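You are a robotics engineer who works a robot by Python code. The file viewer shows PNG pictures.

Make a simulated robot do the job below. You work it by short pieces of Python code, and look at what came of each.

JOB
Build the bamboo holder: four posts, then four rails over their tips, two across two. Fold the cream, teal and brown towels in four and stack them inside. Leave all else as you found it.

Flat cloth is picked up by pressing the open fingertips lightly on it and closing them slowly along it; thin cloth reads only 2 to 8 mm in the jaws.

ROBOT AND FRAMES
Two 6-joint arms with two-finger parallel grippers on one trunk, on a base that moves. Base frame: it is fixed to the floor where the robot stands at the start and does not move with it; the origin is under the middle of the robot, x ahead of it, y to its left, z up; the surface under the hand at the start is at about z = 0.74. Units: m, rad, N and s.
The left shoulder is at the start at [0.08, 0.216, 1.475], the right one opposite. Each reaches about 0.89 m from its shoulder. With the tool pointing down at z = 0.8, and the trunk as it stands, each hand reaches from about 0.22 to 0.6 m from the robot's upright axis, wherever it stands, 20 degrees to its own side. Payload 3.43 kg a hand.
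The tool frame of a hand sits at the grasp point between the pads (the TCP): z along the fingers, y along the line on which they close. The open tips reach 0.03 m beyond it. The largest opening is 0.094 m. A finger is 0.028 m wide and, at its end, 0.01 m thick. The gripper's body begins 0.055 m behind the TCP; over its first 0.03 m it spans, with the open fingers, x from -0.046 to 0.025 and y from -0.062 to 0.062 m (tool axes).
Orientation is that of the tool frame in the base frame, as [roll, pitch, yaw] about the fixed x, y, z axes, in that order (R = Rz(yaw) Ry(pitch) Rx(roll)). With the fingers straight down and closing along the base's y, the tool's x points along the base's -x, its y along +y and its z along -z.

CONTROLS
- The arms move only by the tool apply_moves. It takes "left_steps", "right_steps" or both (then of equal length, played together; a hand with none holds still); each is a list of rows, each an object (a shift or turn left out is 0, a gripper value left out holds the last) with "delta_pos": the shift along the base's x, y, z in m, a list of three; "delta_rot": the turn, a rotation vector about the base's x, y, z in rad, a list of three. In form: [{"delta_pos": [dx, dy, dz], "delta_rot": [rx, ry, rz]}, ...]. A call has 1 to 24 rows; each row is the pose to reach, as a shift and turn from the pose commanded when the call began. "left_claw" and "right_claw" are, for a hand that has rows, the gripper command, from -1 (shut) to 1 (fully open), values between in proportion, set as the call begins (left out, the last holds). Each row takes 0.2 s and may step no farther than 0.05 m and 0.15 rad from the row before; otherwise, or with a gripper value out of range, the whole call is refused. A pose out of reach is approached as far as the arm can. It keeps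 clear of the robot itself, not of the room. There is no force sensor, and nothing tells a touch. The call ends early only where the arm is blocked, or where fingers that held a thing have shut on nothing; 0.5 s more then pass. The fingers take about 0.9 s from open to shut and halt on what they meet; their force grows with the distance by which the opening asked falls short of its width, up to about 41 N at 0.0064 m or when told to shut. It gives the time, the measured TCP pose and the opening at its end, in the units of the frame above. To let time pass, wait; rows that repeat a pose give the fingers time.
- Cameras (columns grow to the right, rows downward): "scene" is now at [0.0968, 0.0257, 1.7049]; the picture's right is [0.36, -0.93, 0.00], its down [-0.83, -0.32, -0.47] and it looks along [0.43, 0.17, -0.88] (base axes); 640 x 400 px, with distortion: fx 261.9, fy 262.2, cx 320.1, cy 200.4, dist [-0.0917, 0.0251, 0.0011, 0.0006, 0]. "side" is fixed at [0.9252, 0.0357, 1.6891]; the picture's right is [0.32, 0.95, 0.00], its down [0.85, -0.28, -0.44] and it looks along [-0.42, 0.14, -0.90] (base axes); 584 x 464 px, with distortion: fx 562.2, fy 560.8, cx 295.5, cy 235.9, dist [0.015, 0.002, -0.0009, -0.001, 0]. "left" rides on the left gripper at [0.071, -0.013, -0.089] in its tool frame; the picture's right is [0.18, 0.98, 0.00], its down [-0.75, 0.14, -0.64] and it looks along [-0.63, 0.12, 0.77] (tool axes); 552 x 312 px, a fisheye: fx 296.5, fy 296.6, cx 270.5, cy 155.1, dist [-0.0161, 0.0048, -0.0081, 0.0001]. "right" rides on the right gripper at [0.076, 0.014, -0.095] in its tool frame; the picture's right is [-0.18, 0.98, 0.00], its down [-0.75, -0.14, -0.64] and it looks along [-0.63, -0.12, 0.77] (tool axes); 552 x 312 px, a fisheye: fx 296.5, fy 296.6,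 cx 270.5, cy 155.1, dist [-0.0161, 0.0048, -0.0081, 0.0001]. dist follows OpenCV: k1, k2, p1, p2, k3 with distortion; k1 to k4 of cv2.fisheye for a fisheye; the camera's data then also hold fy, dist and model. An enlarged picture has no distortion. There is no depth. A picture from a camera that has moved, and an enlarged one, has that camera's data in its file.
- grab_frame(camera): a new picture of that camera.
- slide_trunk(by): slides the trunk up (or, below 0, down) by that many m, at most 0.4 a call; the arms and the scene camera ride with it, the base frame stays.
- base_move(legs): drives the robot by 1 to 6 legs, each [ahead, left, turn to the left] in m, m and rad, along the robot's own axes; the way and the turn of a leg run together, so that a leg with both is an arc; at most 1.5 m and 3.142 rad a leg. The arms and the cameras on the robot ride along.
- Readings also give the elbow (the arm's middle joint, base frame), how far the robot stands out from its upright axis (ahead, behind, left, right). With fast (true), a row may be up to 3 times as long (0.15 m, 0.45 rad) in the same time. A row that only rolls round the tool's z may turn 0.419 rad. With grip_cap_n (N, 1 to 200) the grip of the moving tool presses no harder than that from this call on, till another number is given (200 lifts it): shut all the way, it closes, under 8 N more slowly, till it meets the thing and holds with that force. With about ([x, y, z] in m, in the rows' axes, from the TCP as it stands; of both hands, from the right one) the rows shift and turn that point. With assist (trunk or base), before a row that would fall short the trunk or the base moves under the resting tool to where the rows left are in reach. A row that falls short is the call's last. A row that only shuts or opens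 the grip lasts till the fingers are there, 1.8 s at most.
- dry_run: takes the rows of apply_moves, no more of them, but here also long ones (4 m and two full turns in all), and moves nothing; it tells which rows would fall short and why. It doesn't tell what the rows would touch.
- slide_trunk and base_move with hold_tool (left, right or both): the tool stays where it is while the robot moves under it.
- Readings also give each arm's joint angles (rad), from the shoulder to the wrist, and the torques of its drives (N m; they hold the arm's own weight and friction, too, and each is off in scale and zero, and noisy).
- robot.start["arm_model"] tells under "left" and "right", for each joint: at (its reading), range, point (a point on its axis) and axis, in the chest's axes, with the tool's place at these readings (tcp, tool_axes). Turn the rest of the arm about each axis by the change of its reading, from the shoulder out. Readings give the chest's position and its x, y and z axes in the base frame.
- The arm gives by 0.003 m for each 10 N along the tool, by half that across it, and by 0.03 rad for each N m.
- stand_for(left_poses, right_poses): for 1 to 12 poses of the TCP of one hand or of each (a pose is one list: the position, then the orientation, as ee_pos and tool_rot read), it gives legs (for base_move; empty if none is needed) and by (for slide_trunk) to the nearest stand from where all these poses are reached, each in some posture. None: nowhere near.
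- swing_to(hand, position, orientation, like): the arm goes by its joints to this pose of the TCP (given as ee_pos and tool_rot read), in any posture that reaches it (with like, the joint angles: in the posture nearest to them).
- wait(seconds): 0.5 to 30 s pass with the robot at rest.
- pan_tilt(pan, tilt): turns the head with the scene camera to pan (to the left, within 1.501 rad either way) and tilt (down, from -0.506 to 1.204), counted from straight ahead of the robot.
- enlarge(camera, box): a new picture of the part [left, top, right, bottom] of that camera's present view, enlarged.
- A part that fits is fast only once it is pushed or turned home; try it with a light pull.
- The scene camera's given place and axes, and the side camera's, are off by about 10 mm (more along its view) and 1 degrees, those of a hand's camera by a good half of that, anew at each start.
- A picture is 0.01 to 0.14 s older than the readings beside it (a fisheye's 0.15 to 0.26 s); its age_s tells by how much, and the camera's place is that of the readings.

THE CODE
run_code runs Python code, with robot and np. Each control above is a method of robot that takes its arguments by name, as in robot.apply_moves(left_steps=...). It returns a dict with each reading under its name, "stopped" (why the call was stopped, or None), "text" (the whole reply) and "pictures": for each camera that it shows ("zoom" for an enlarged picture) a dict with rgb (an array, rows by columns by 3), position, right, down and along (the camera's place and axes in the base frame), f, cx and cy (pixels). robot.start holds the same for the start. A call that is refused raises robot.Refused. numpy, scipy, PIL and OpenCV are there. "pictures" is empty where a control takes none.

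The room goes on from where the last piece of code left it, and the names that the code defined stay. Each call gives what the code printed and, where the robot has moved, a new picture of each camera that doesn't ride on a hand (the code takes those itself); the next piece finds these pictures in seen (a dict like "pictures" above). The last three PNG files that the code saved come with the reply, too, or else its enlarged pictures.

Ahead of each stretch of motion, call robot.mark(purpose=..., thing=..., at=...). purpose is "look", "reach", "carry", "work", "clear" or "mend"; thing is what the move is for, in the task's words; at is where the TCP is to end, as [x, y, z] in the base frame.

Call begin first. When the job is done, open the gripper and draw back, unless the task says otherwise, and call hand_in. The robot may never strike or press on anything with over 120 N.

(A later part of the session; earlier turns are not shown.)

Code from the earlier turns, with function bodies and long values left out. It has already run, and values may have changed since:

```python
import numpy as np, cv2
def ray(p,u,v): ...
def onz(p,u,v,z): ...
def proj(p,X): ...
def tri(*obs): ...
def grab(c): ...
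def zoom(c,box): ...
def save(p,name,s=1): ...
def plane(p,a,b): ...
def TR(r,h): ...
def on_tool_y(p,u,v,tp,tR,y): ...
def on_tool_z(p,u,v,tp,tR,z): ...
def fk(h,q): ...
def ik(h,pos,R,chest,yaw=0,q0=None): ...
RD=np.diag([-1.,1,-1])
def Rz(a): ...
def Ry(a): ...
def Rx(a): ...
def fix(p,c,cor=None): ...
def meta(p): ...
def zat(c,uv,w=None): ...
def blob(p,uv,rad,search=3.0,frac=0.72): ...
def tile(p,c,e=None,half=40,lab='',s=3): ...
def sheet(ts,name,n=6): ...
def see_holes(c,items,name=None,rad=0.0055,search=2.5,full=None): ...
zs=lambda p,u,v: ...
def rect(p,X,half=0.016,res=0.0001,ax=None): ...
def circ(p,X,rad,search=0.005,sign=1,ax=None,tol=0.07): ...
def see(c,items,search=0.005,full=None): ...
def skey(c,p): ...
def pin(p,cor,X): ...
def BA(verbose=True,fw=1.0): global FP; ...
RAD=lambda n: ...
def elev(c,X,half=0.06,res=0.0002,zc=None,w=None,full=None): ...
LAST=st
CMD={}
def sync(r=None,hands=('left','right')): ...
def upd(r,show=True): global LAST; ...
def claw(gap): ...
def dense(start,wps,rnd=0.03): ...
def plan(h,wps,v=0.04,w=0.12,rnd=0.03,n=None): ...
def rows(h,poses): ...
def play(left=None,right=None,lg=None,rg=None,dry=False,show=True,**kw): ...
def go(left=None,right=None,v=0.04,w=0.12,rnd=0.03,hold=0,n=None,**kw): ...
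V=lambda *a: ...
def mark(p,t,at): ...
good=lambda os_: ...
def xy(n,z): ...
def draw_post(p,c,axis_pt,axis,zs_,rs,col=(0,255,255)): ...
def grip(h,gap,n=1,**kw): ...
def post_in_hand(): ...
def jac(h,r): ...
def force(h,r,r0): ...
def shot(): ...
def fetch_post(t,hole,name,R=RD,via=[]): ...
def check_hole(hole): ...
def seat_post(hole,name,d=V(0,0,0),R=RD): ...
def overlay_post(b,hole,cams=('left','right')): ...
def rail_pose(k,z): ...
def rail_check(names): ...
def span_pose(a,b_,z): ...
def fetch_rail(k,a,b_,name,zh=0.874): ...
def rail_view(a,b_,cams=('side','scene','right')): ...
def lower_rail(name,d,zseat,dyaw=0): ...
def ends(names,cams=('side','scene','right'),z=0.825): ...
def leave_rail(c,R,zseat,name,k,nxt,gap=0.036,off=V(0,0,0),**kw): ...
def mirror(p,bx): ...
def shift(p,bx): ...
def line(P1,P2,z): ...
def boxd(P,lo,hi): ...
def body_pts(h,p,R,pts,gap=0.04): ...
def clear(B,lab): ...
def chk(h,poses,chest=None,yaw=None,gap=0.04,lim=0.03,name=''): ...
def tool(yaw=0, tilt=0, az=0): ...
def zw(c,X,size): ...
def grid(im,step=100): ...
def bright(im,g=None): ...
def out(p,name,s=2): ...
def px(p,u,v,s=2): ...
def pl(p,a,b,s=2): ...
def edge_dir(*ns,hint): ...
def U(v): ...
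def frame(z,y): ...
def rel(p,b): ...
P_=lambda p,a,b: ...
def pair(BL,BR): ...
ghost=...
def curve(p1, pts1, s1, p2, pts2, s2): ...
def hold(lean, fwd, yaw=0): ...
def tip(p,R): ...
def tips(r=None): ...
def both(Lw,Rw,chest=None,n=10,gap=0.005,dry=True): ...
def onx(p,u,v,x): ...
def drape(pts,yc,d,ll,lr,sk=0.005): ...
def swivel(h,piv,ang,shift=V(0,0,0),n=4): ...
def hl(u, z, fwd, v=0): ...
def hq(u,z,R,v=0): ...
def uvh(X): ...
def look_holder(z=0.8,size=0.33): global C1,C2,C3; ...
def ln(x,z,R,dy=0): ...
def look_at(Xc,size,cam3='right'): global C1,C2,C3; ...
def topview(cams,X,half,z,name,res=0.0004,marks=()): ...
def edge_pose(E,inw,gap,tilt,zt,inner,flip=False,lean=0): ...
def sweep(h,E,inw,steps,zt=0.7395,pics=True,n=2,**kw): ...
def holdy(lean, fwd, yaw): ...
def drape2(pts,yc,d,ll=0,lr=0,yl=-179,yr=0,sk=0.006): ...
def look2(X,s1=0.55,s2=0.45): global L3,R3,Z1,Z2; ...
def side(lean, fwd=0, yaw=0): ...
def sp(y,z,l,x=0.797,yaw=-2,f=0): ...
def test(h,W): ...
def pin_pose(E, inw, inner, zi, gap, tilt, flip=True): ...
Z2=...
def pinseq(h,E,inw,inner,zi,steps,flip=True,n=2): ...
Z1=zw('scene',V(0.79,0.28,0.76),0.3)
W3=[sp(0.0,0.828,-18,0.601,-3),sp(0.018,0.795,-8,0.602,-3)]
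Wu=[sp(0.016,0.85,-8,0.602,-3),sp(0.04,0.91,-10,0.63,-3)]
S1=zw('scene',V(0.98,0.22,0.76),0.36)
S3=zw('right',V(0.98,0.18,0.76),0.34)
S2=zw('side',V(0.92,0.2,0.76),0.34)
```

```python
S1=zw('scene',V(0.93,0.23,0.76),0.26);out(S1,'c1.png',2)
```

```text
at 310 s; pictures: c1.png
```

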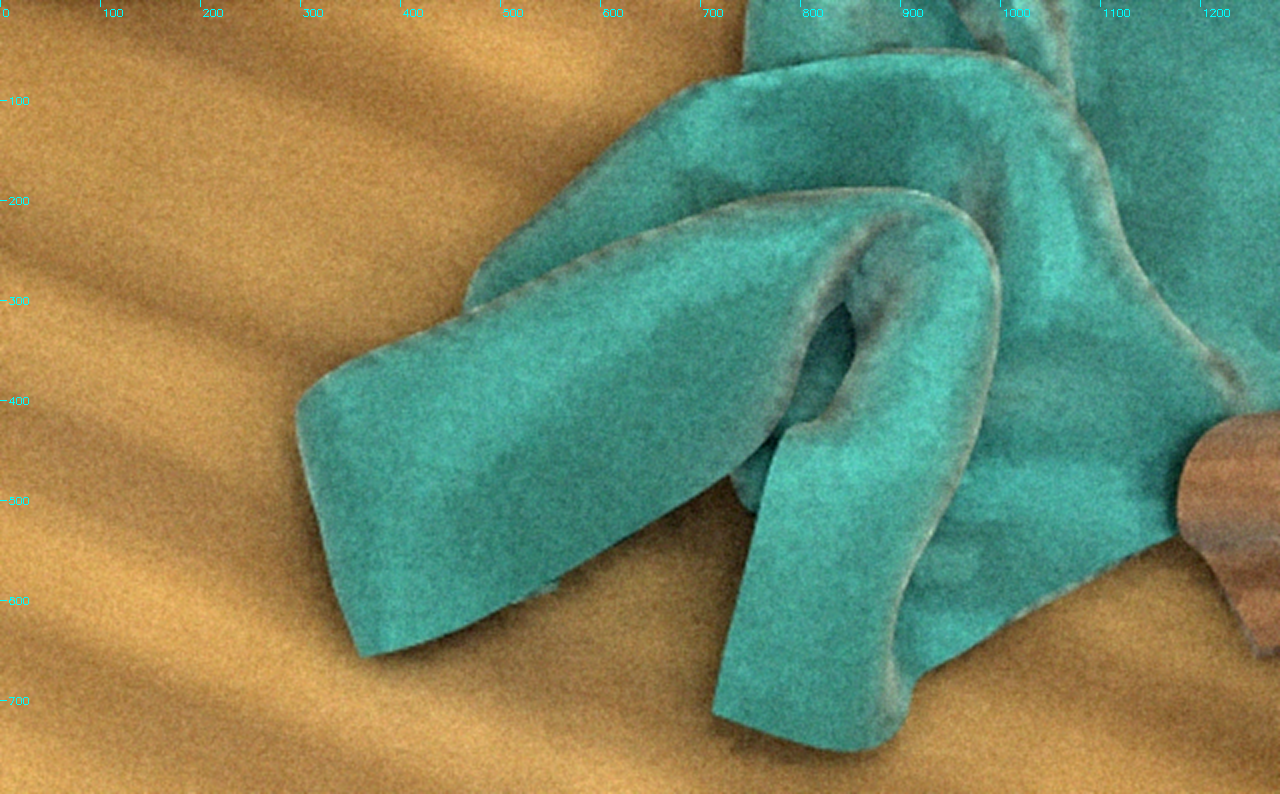

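```python
P1=onz(*px(S1,363,657),0.748);P2=onz(*px(S1,714,712),0.752);print(P1,P2,onz(*px(S1,735,470),0.755),onz(*px(S1,785,428),0.77))
ch=V(0.266,0.193,1.35)
LH=tip((0.875,0.295,0.825),tool(-35,10,0));RH=tip((0.80,0.06,0.87),tool(25,18,10))
chk('left',[LH],ch,gap=0.06,lim=0.06);chk('right',[RH],ch,gap=0.05,lim=0.06)
up=V(0,0,0.10)
Lw=[tip((0.74,0.2,0.93),tool(-15,18,-30)),(LH[0]+up,LH[1])];Rw=[(RH[0]+up,RH[1])]
ok=both(Lw,Rw,gap=0.06)
```

```text
[0.8636 0.269  0.748 ] [0.8733 0.2005 0.752 ] [0.9257 0.2109 0.755 ] [0.9292 0.2042 0.77  ]
 left ik err 0.000 q end [-0.22  0.42  0.    1.34 -0.04 -1.59 -0.39] {'shelf': (0.039, 'fore')}
 right ik err 0.000 q end [-0.19  0.14  0.    1.86 -0.   -1.68 -0.26] {'holder': (0.049, 'tip')}
 left ik err 0.000 q end [-0.22  0.42  0.    1.33 -0.04 -1.58 -0.39] {'shelf': (-0.013, 'fore')}
 right ik err 0.000 q end [-0.19  0.14  0.    1.86 -0.   -1.68 -0.26] {}
  arms apart 0.108 at 9
every row is in reach
at 310 s; pictures: scene, side
```

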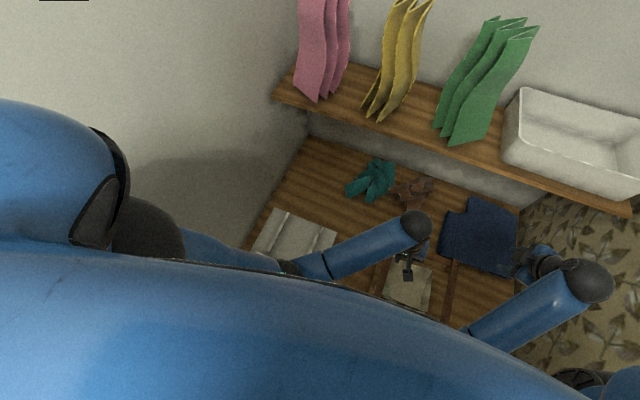

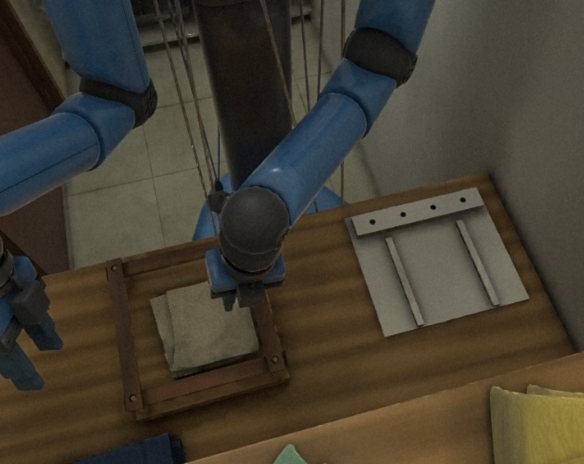

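```python
LH=tip((0.838,0.295,0.825),tool(-35,15,-10))
Lw=[tip((0.74,0.2,0.93),tool(-15,18,-30)),(LH[0]+up,LH[1])]
if both(Lw,Rw,gap=0.06):
    mark('reach','teal towel',V(0.875,0.27,0.775))
    go(left=Lw,right=Rw,lg=0.05,show=False)
    r=robot.slide_trunk(by=-0.10);upd(r);sync()
S1=zw('scene',V(0.93,0.23,0.76),0.26);out(S1,'c1.png',2)
S2=zw('left',V(0.90,0.245,0.76),0.2);out(S2,'c2.png',2)
S3=zw('right',V(0.91,0.21,0.76),0.22);out(S3,'c3.png',2)
```

```text
left ik err 0.000 q end [-0.23  0.25  0.    1.57 -0.02 -1.56 -0.38] {}
 right ik err 0.000 q end [-0.19  0.14  0.    1.86 -0.   -1.68 -0.26] {}
  arms apart 0.096 at 9
every row is in reach
t=314.9 stopped: None
  left [0.8309 0.2964 0.8554] [3.035 0.232 2.515] gap 0.0498
  right [0.7905 0.0582 0.8999] [-3.058  0.302 -2.696] gap 0.046
at 315 s; pictures: scene, side, c1.png, c2.png, c3.png
```

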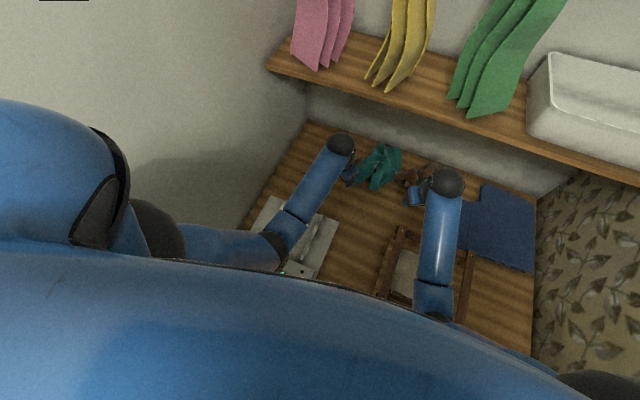

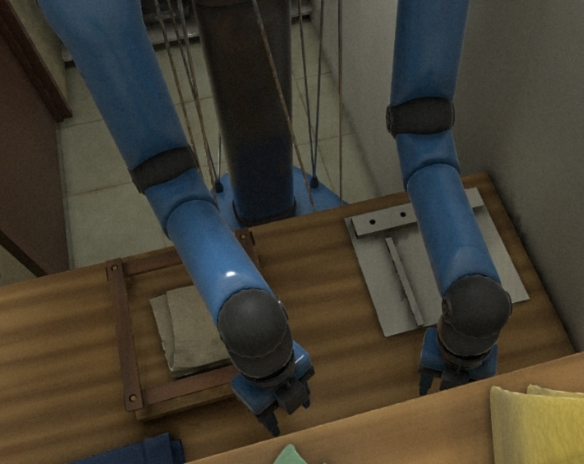

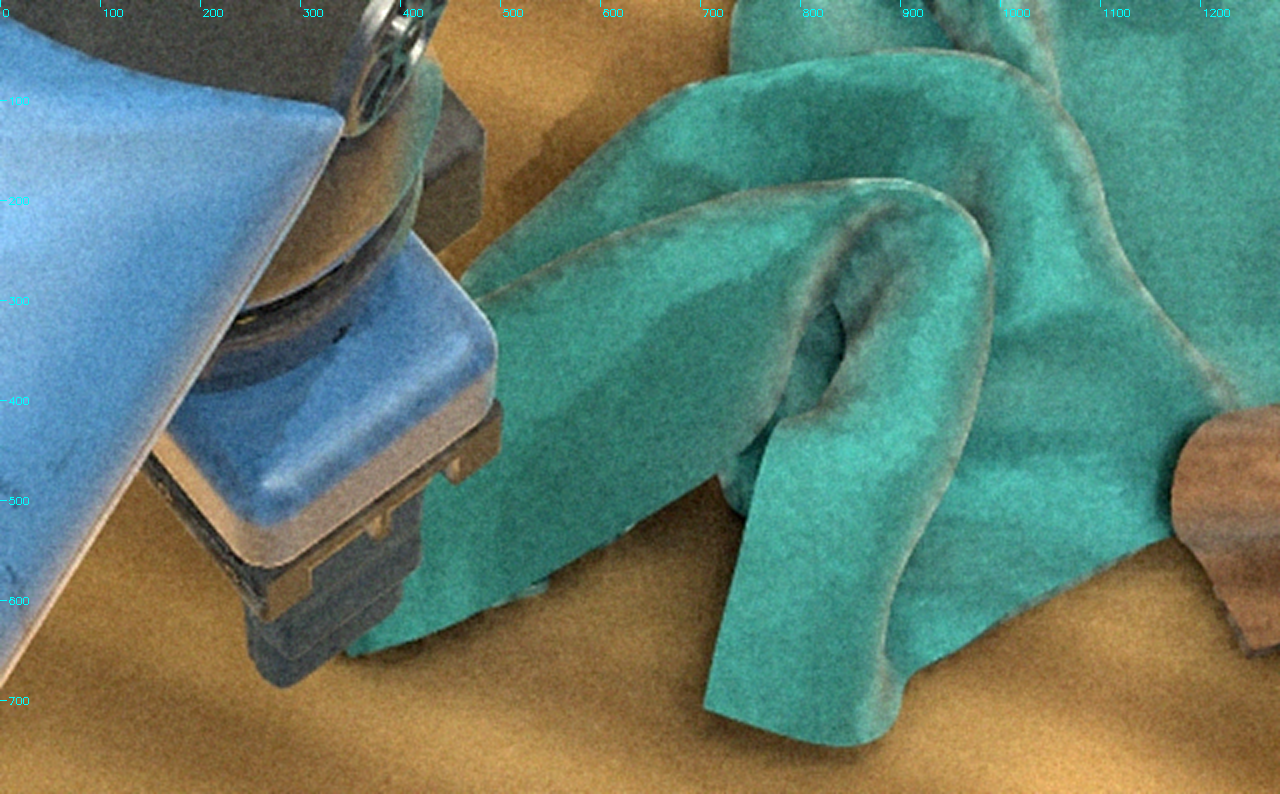

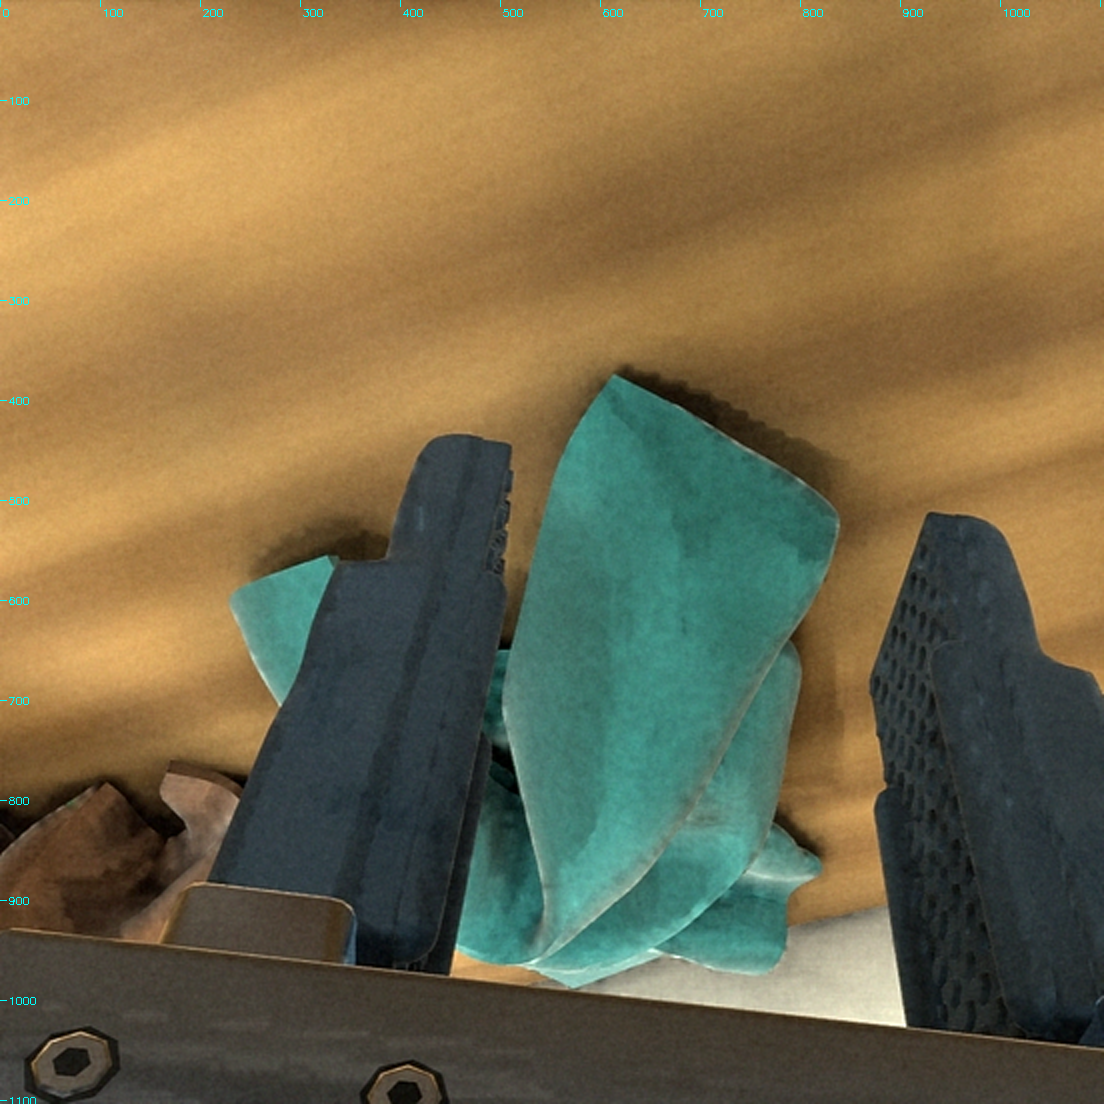

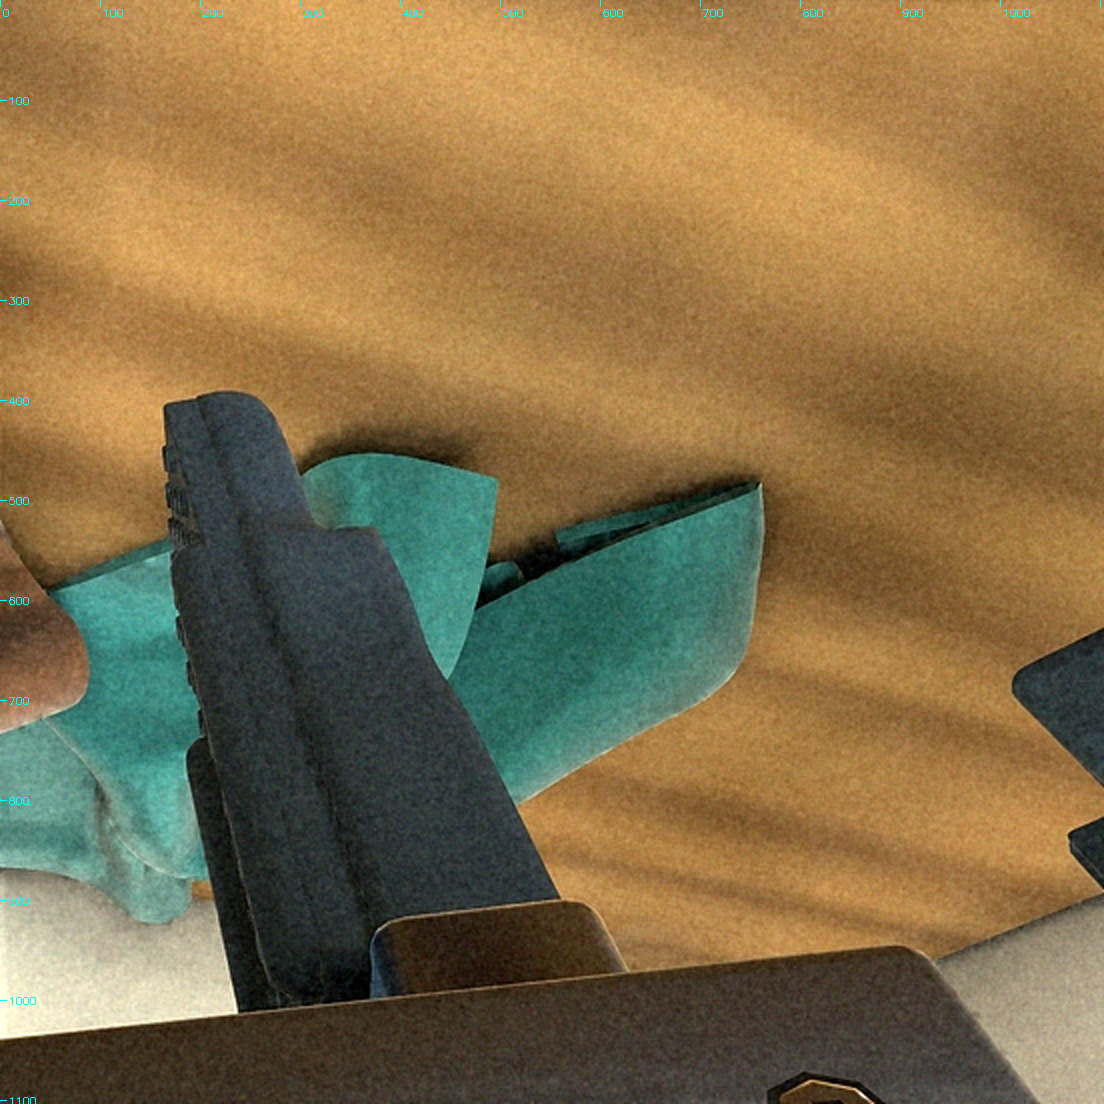

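```python
P1=tri(px(S2,613,373),px(S3,762,484),px(S1,347,655));P2=tri(px(S2,333,556),px(S3,498,480),px(S1,704,708));print(P1,P2)
print('under',tri(px(S3,557,535),px(S1,545,590)),'ridge',tri(px(S2,838,520),px(S3,742,670)))
T3=zw('right',V(0.88,0.25,0.755),0.10);out(T3,'c3.png',2)
T2=zw('left',V(0.875,0.28,0.755),0.09);out(T2,'c2.png',1.5)
```

```text
(array([0.8658, 0.2696, 0.7435]), [0.0013, 0.0004, 0.001]) (array([0.8715, 0.201 , 0.7553]), [0.0005, 0.0002, 0.0004])
under (array([0.8961, 0.2373, 0.7415]), [0.0001, 0.0001]) ridge (array([0.9094, 0.2977, 0.7589]), [0.0022, 0.0022])
at 315 s; pictures: c3.png, c2.png
```

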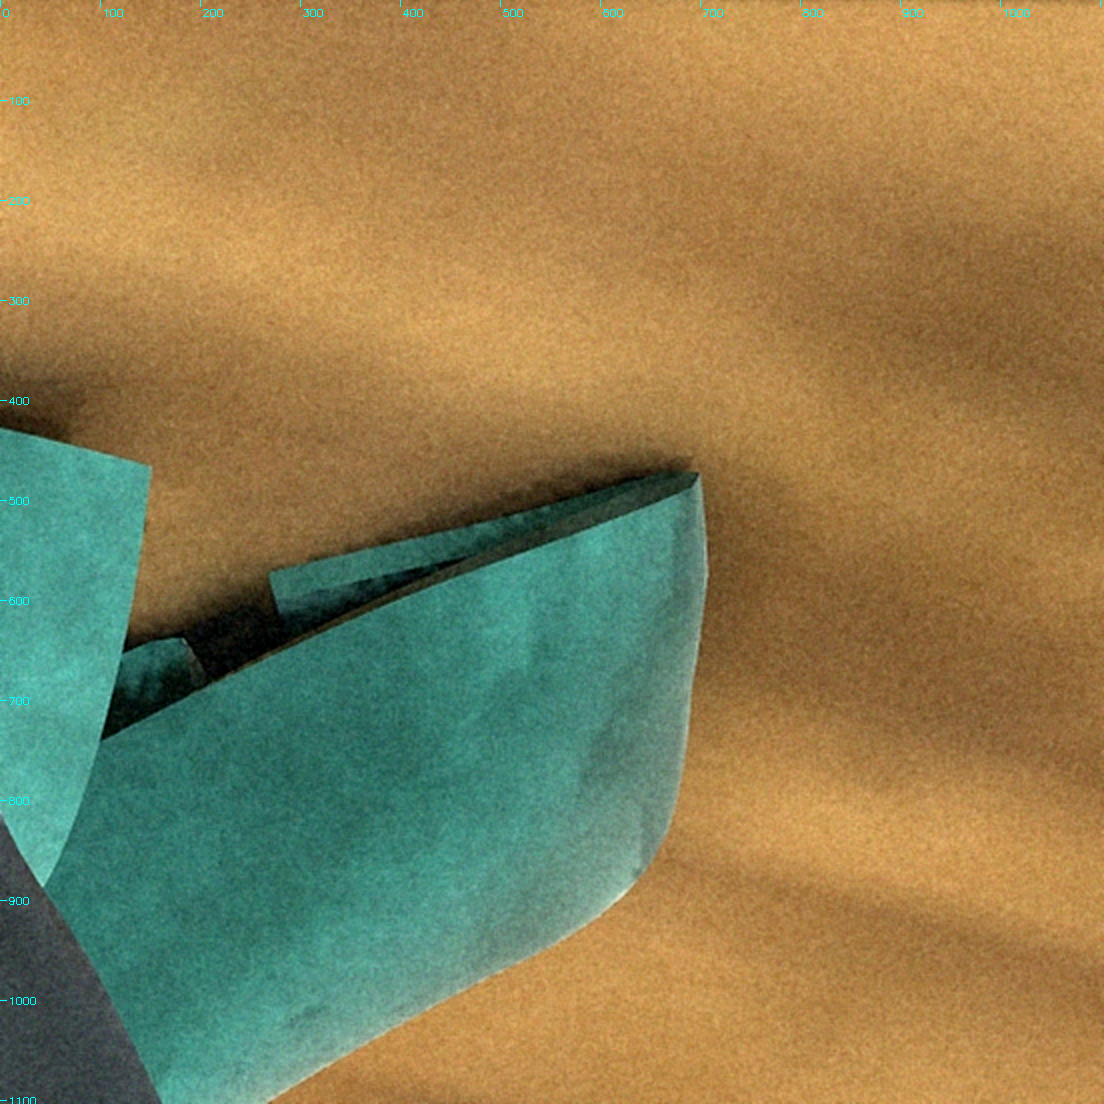

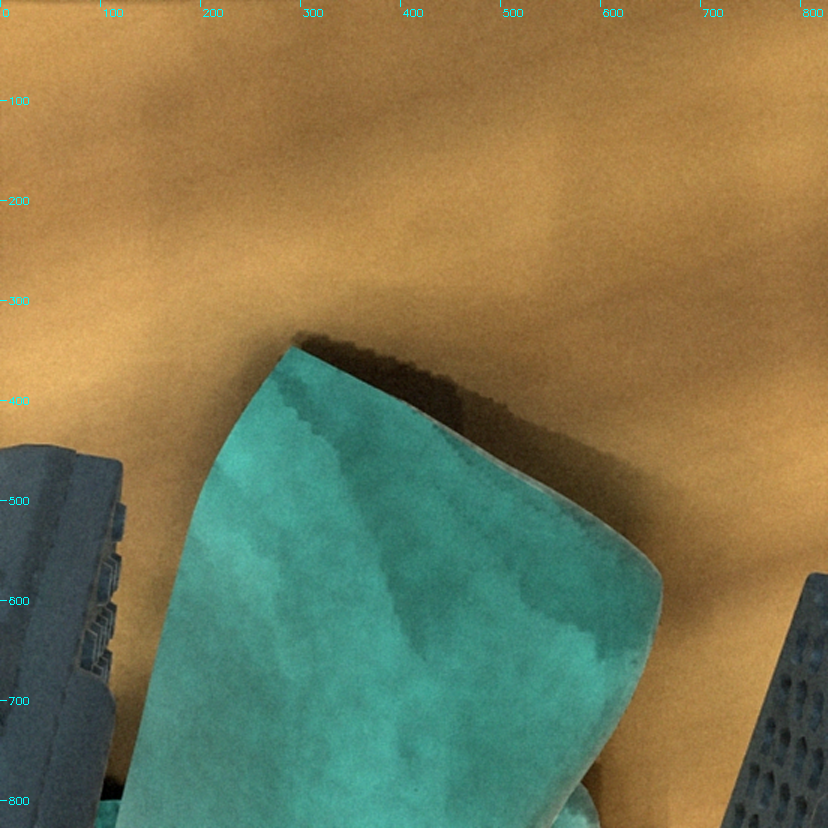

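```python
print('side edge');curve(S3,[(450,467),(400,456),(360,453),(325,460)],2,S1,[(704,708),(760,730),(820,744),(865,743),(895,720),(905,680)],2)
print('hem');curve(S3,[(492,540),(478,600),(455,670)],2,S1,[(704,708),(740,560),(775,428),(820,410),(845,350)],2)
print(onz(*px(S1,905,680),0.744),onz(*px(S1,1030,605),0.744),onz(*px(S1,1170,540),0.744),onz(*px(S3,170,542),0.744),onz(*px(S3,55,590),0.744))
```

```text
side edge
   (450, 467) [0.8713 0.1892 0.7548] [0.0, 0.0] [761. 730.]
   (400, 456) [0.8742 0.1793 0.7513] [0.0, 0.0] [811. 742.]
   (360, 453) [0.878  0.1719 0.7488] [0.0, 0.0] [850. 743.]
   (325, 460) [0.8841 0.1669 0.7463] [0.0001, 0.0001] [879. 732.]
hem
   (492, 540) [0.8787 0.2018 0.7669] [0.0001, 0.0001] [719. 648.]
   (478, 600) [0.8882 0.2028 0.7762] [0.0001, 0.0001] [735. 582.]
   (455, 670) [0.902  0.2038 0.7859] [0.0001, 0.0001] [757. 496.]
[0.8987 0.1648 0.744 ] [0.9241 0.1455 0.744 ] [0.9486 0.1225 0.744 ] [0.9225 0.1449 0.744 ] [0.9486 0.1231 0.744 ]
at 315 s; pictures: none, as the robot has not moved
```

```python
def flap_pose(Hm,h,s,tilt,depth,inner,gap):
    # Hm: hem point at the finger's middle; h: along the hem away from the corner; s: into the cloth
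    h=U(h);s=U(s-h*(s@h));n=np.cross(h,s);n=n if n[2]<0 else -n
    t=np.radians(tilt);z=np.cos(t)*n+np.sin(t)*s;x=-h;y=np.cross(z,x);R=np.stack([x,y,z],1)
    yi=y if y@s>0 else -y
    return tip(Hm+inner*s+depth*n-yi*gap/2,R)
hP=V(np.cos(np.radians(40)),0.04,np.sin(np.radians(40)))
GP=flap_pose(V(0.8805,0.2018,0.767),hP,V(0,-1,0),12,0.011,0.023,0.034)
print(GP[0],GP[0]+0.03*GP[1][:,2],GP[1][:,2])
Rw=[(GP[0]-0.035*GP[1][:,2],GP[1])]
LW_=[tip((0.825,0.445,0.84),tool(-60,8,0))]
both(LW_,Rw,gap=0.034)
pair(chk('left',LW_,gap=0.04),chk('right',[GP],gap=0.034))
out(ghost(S3,'right',GP[0],GP[1],0.034),'c3.png',1.5);out(ghost(S1,'right',GP[0],GP[1],0.034),'c1.png',1.5)
```

```text
[0.871  0.2017 0.7783] [0.89   0.1954 0.756 ] [ 0.6351 -0.2077 -0.744 ]
 left ik err 0.000 q end [ 0.09  0.27  0.    1.6   0.01 -1.74 -1.13] {'lwall': (0.027, 'cam')}
 right ik err 0.000 q end [-0.64  0.33  0.    1.16 -0.65 -1.11  0.85] {}
  arms apart 0.082 at 7
every row is in reach
 left ik err 0.000 q end [ 0.09  0.27  0.    1.6   0.01 -1.74 -1.13] {'lwall': (0.027, 'cam')}
 right ik err 0.000 q end [-0.6   0.4   0.    0.97 -0.68 -0.98  0.91] {'table': (0.017, 'finger')}
  arms apart 0.085 at 0
at 315 s; pictures: scene, side, c3.png, c1.png
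```

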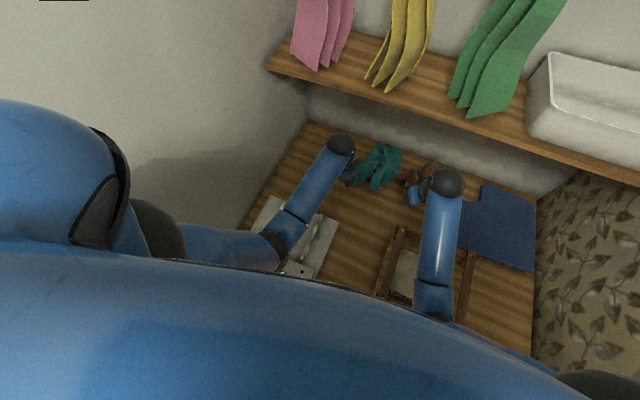

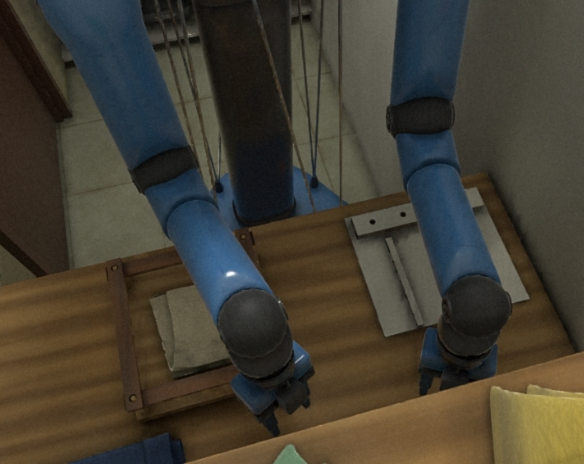

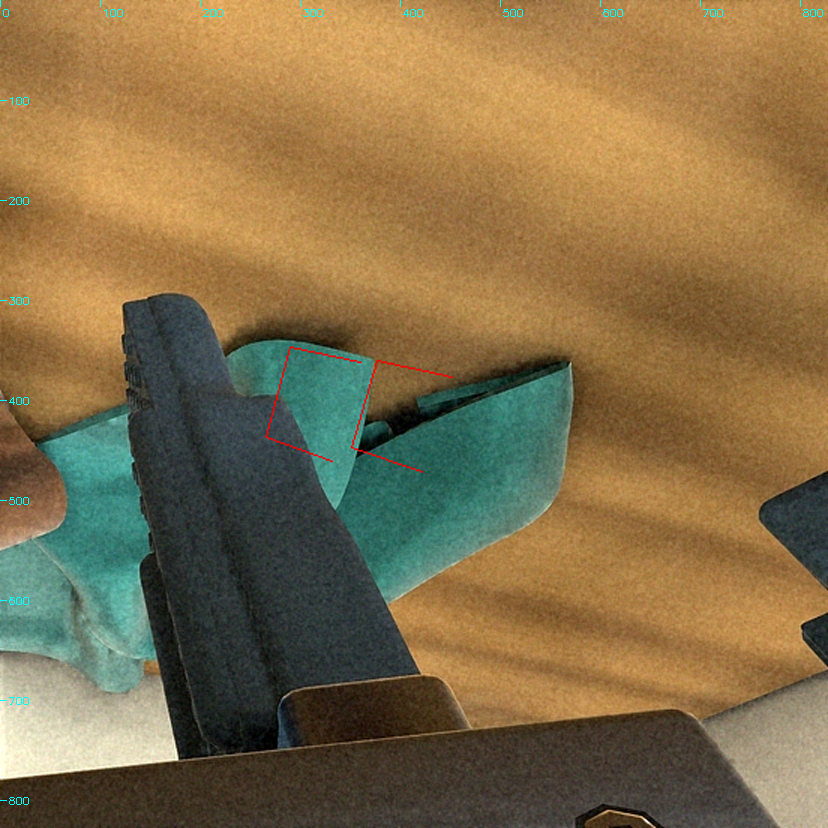

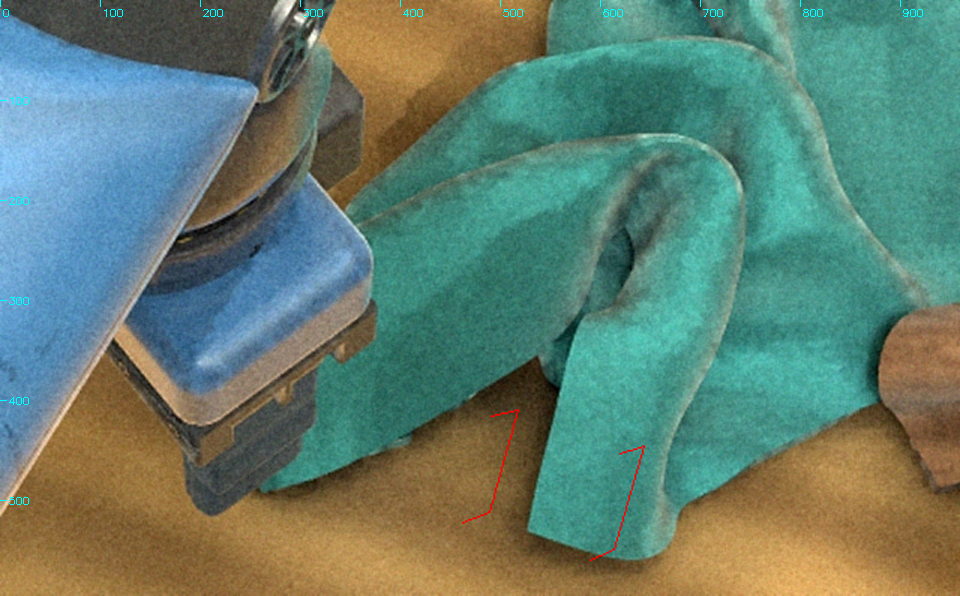

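```python
mark('reach','teal towel',GP[0])
go(left=LW_,right=Rw,lg=0.046,rg=0.034)
R3=zw('right',V(0.885,0.195,0.765),0.11);out(ghost(R3,'right',GP[0],GP[1],0.034),'c3.png',1.5)
L3=zw('left',V(0.89,0.23,0.77),0.2);out(L3,'c2.png',1.5)
```

```text
t=316.7 stopped: None
  left [0.8205 0.4452 0.8687] [3.021 0.073 2.093] gap 0.0458
  right [0.8487 0.2096 0.8036] [-2.896  0.698 -3.084] gap 0.034
at 317 s; pictures: scene, side, c3.png, c2.png
```

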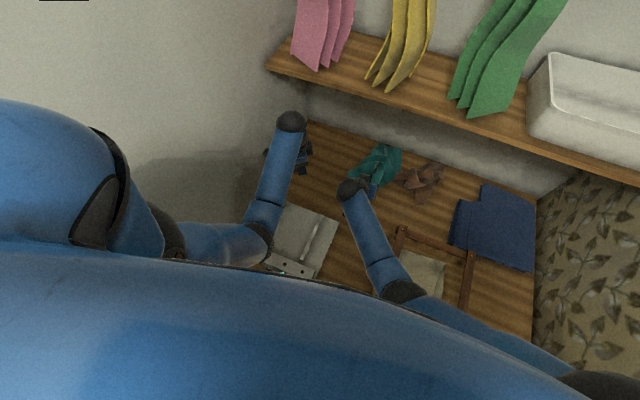

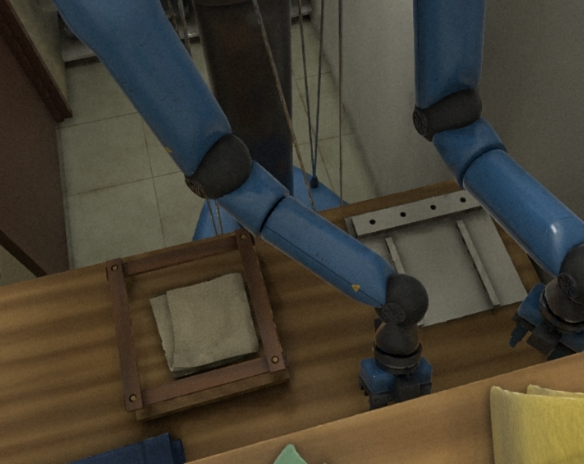

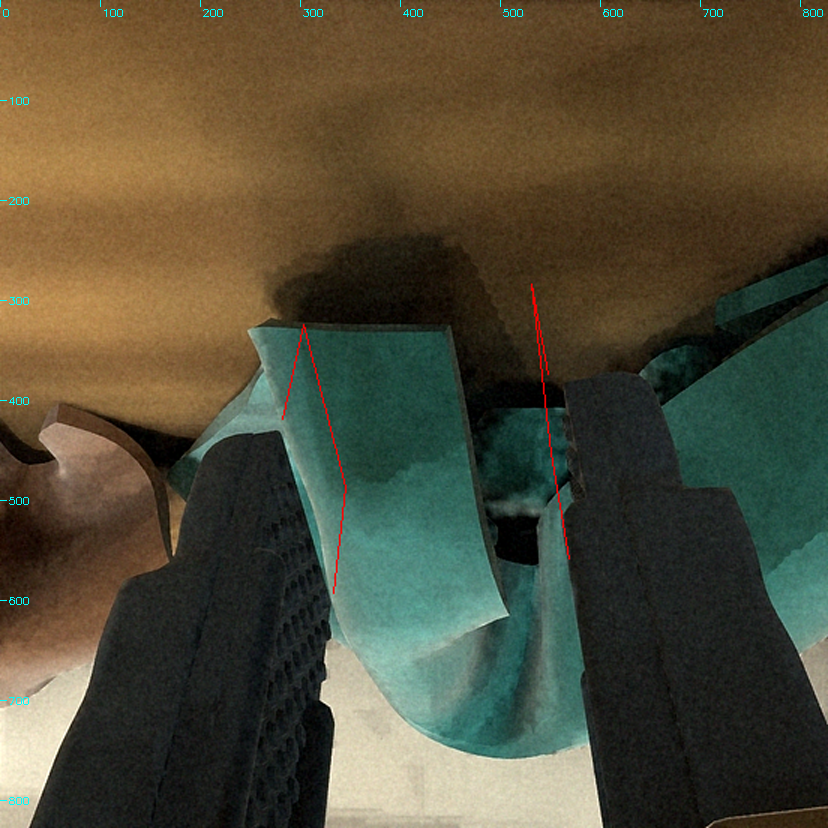

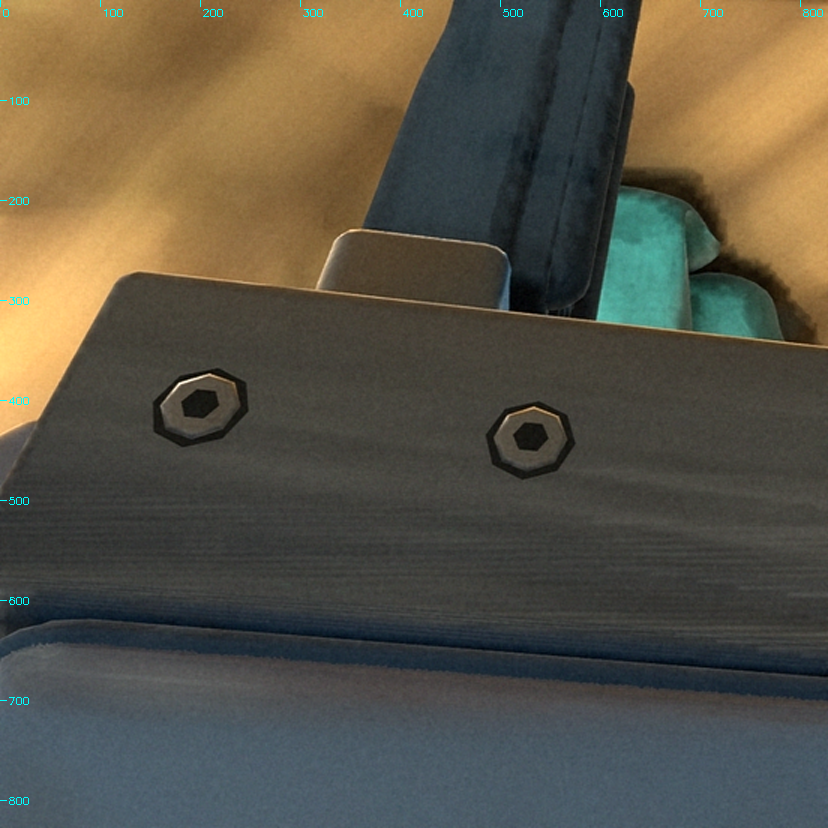

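```python
go(right=[GP],n=3)
R3=zw('right',V(0.885,0.195,0.765),0.10);out(R3,'c3.png',1.5)
```

```text
t=317.8 stopped: None
  left [0.8207 0.4456 0.8692] [3.021 0.073 2.094] gap 0.0458
  right [0.8711 0.2019 0.7779] [-2.896  0.696 -3.084] gap 0.034
at 318 s; pictures: scene, side, c3.png
```

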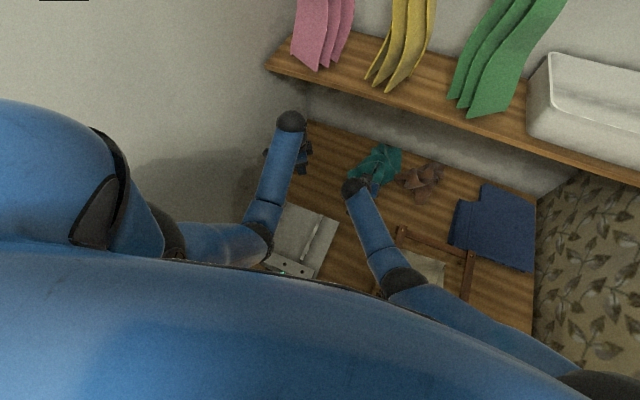

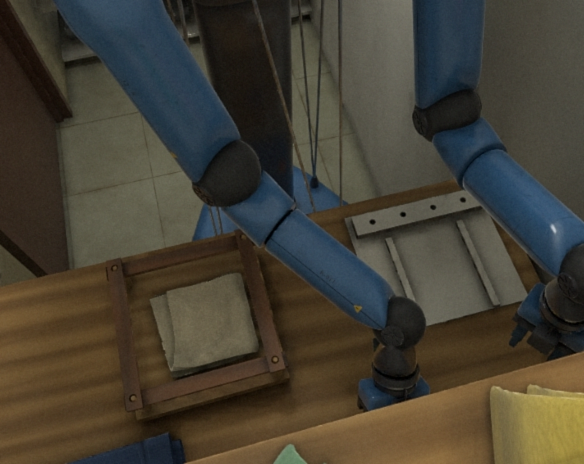

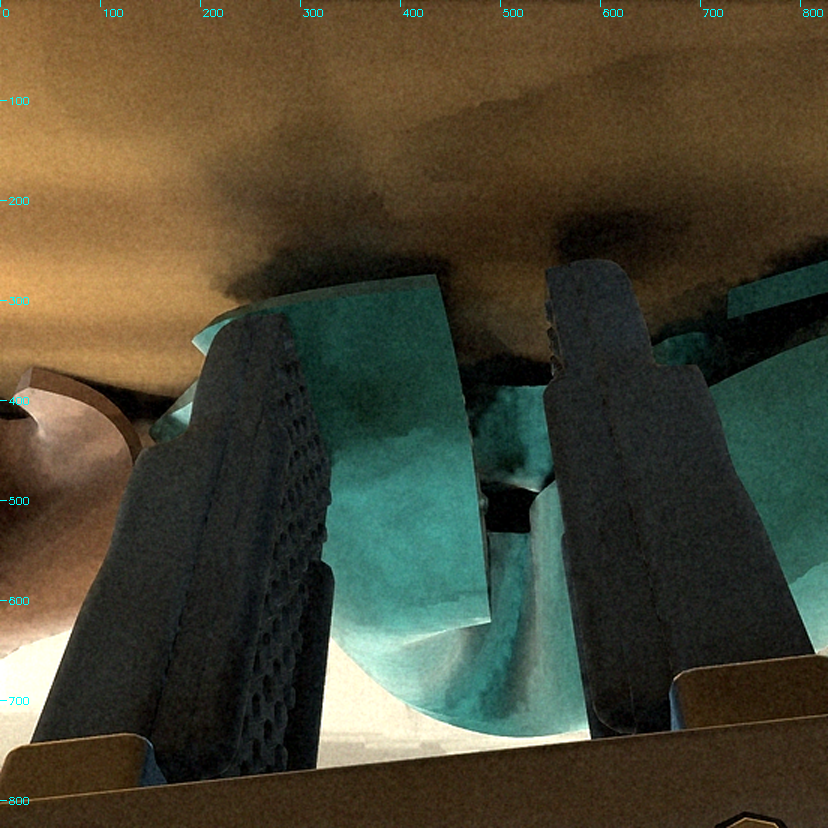

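```python
def lvl(c,yaw,fwd,lean):
    # tip centre c; yaw of the tool; tips leaned toward the tool's -x by fwd and toward its left by lean
    return tip(c,Rz(np.radians(yaw))@Ry(np.radians(-fwd))@Rx(np.radians(lean))@RD)
G1=lvl((0.891,0.1955,0.7445),2,7,-7)
G05=lvl((0.891,0.1955,0.7505),2,24,-10)
chk('right',[G05,G1],gap=0.034)
if 'every row' in go(right=[G05,G1],dry=True)['text']:
    go(right=[G05,G1],rnd=0.002);print(np.array(LAST['right_ee_pos'])-G1[0])
R3=zw('right',V(0.885,0.195,0.755),0.10);out(R3,'c3.png',1.5)
```

```text
right ik err 0.001 q end [-0.45  0.89  0.    0.22 -0.19 -1.05  0.5 ] {'table': (0.019, 'finger')}
every row is in reach
t=319.5 stopped: None
  left [0.8208 0.4455 0.8688] [3.021 0.073 2.094] gap 0.0458
  right [0.8875 0.1996 0.7746] [-3.021  0.122 -3.103] gap 0.0339
[0.0003 0.0006 0.0005]
at 319 s; pictures: scene, side, c3.png
```

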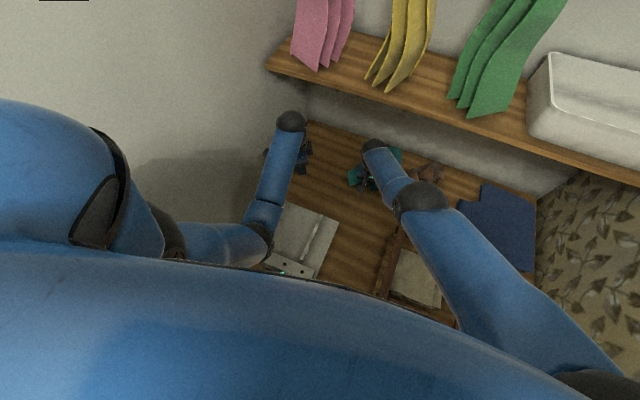

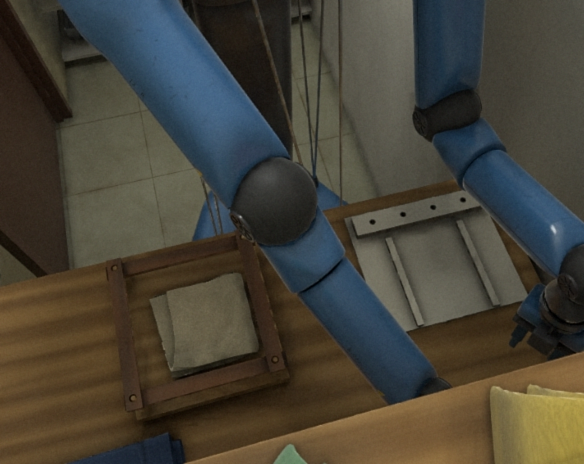

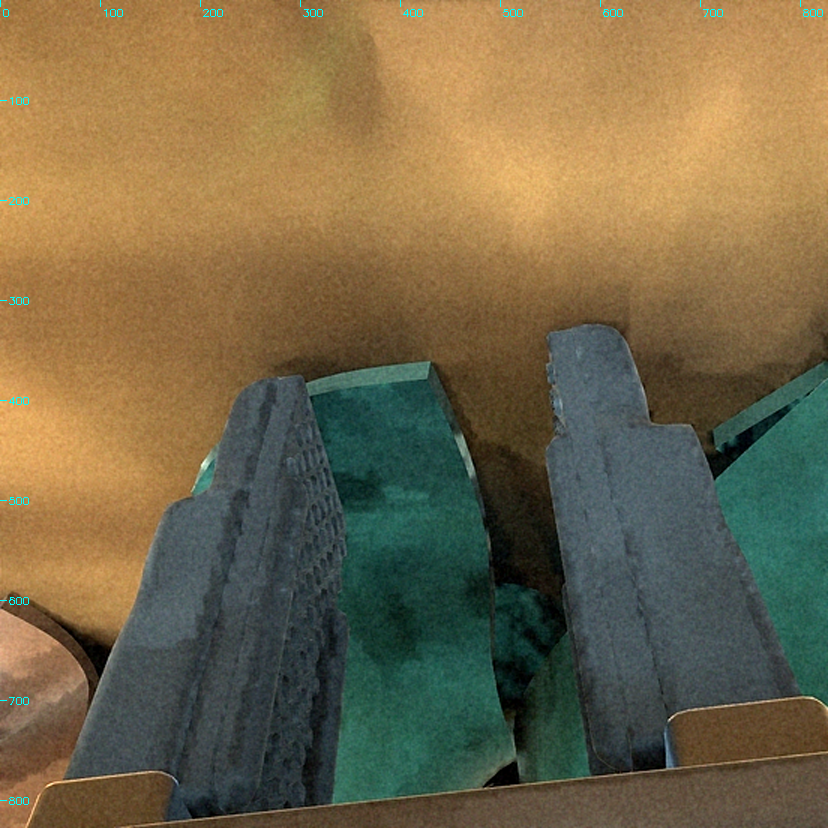

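```python
ims=[]
for gap,cy,cz in ((0.017,0.1875,0.7432),(0,0.183,0.7425)):
    G=lvl((0.891,cy,cz),2,7,-7)
    go(right=[G],rg=gap,n=3,show=False);print(gap,LAST['right_finger_gap'],(np.array(LAST['right_ee_pos'])-G[0]).round(4))
    ims.append(bright(zoom('right',[210,30,330,150])['rgb']))
save(np.hstack(ims),'c3.png')
```

```text
0.017 0.0166 [-0.0003  0.0016  0.0007]
0 0.0025 [-0.0005  0.0027  0.002 ]
at 321 s; pictures: scene, side, c3.png
```

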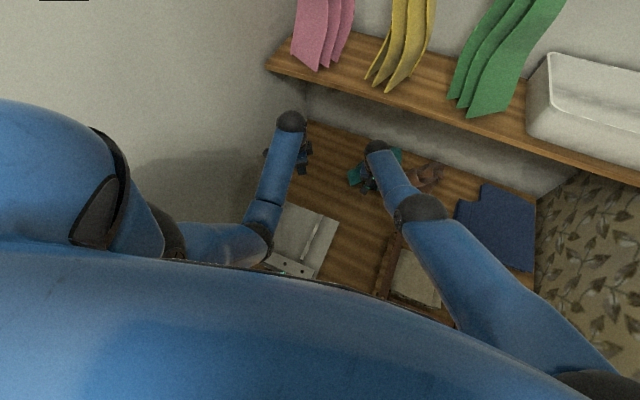

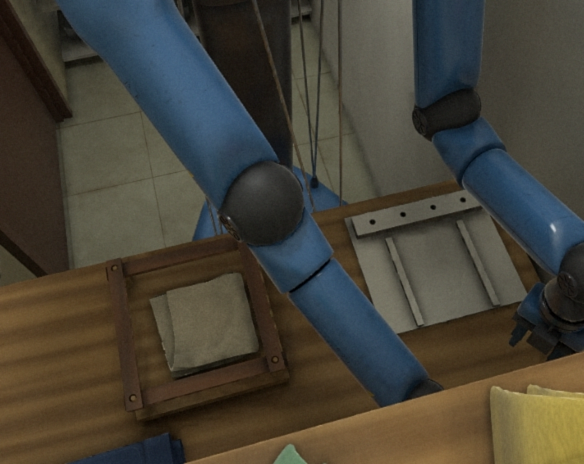

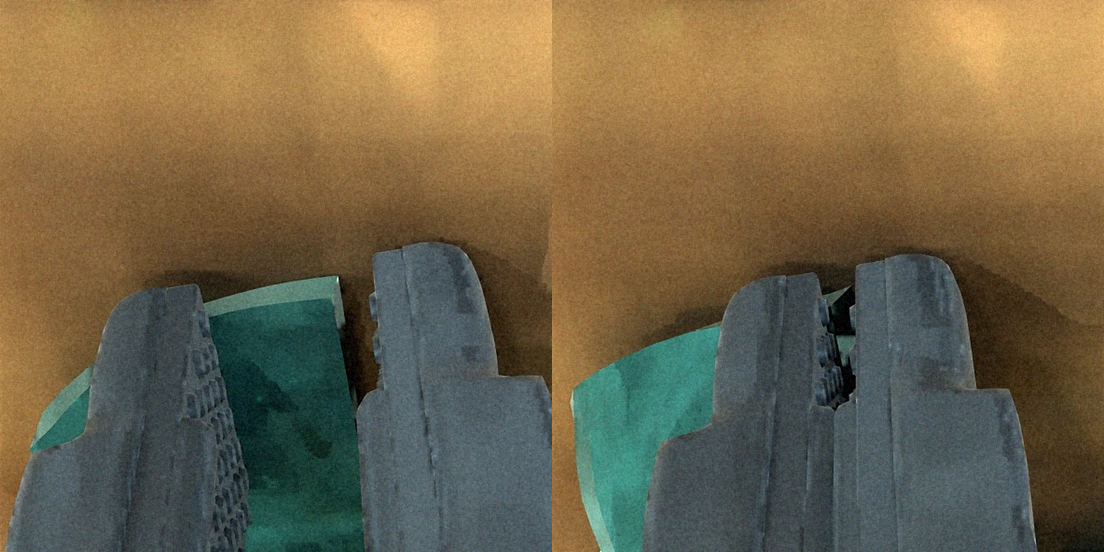

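```python
W=[lvl((0.885,0.18,0.77),5,10,-5),lvl((0.835,0.15,0.84),35,12,0)]
chk('right',plan('right',W,n=8),gap=0.003)
if 'every row' in go(right=W,dry=True)['text']:
    mark('work','teal towel',V(0.77,0.1,0.93))
    go(right=W,v=0.022)
S1=zw('scene',V(0.92,0.21,0.78),0.42);out(S1,'c1.png',1.5)
R3=fix(grab('right'),'right');out(R3,'c3.png');save(bright(zoom('right',[210,30,330,150])['rgb']),'c2.png')
```

```text
right ik err 0.000 q end [-0.31  0.35  0.    1.48  0.06 -1.63 -0.29] {}
every row is in reach
t=323.4 stopped: None
  left [0.8207 0.4454 0.8692] [3.021 0.073 2.094] gap 0.0458
  right [0.8296 0.146  0.869 ] [ 3.14   0.215 -2.527] gap 0.0019
at 324 s; pictures: scene, side, c1.png, c3.png, c2.png
```

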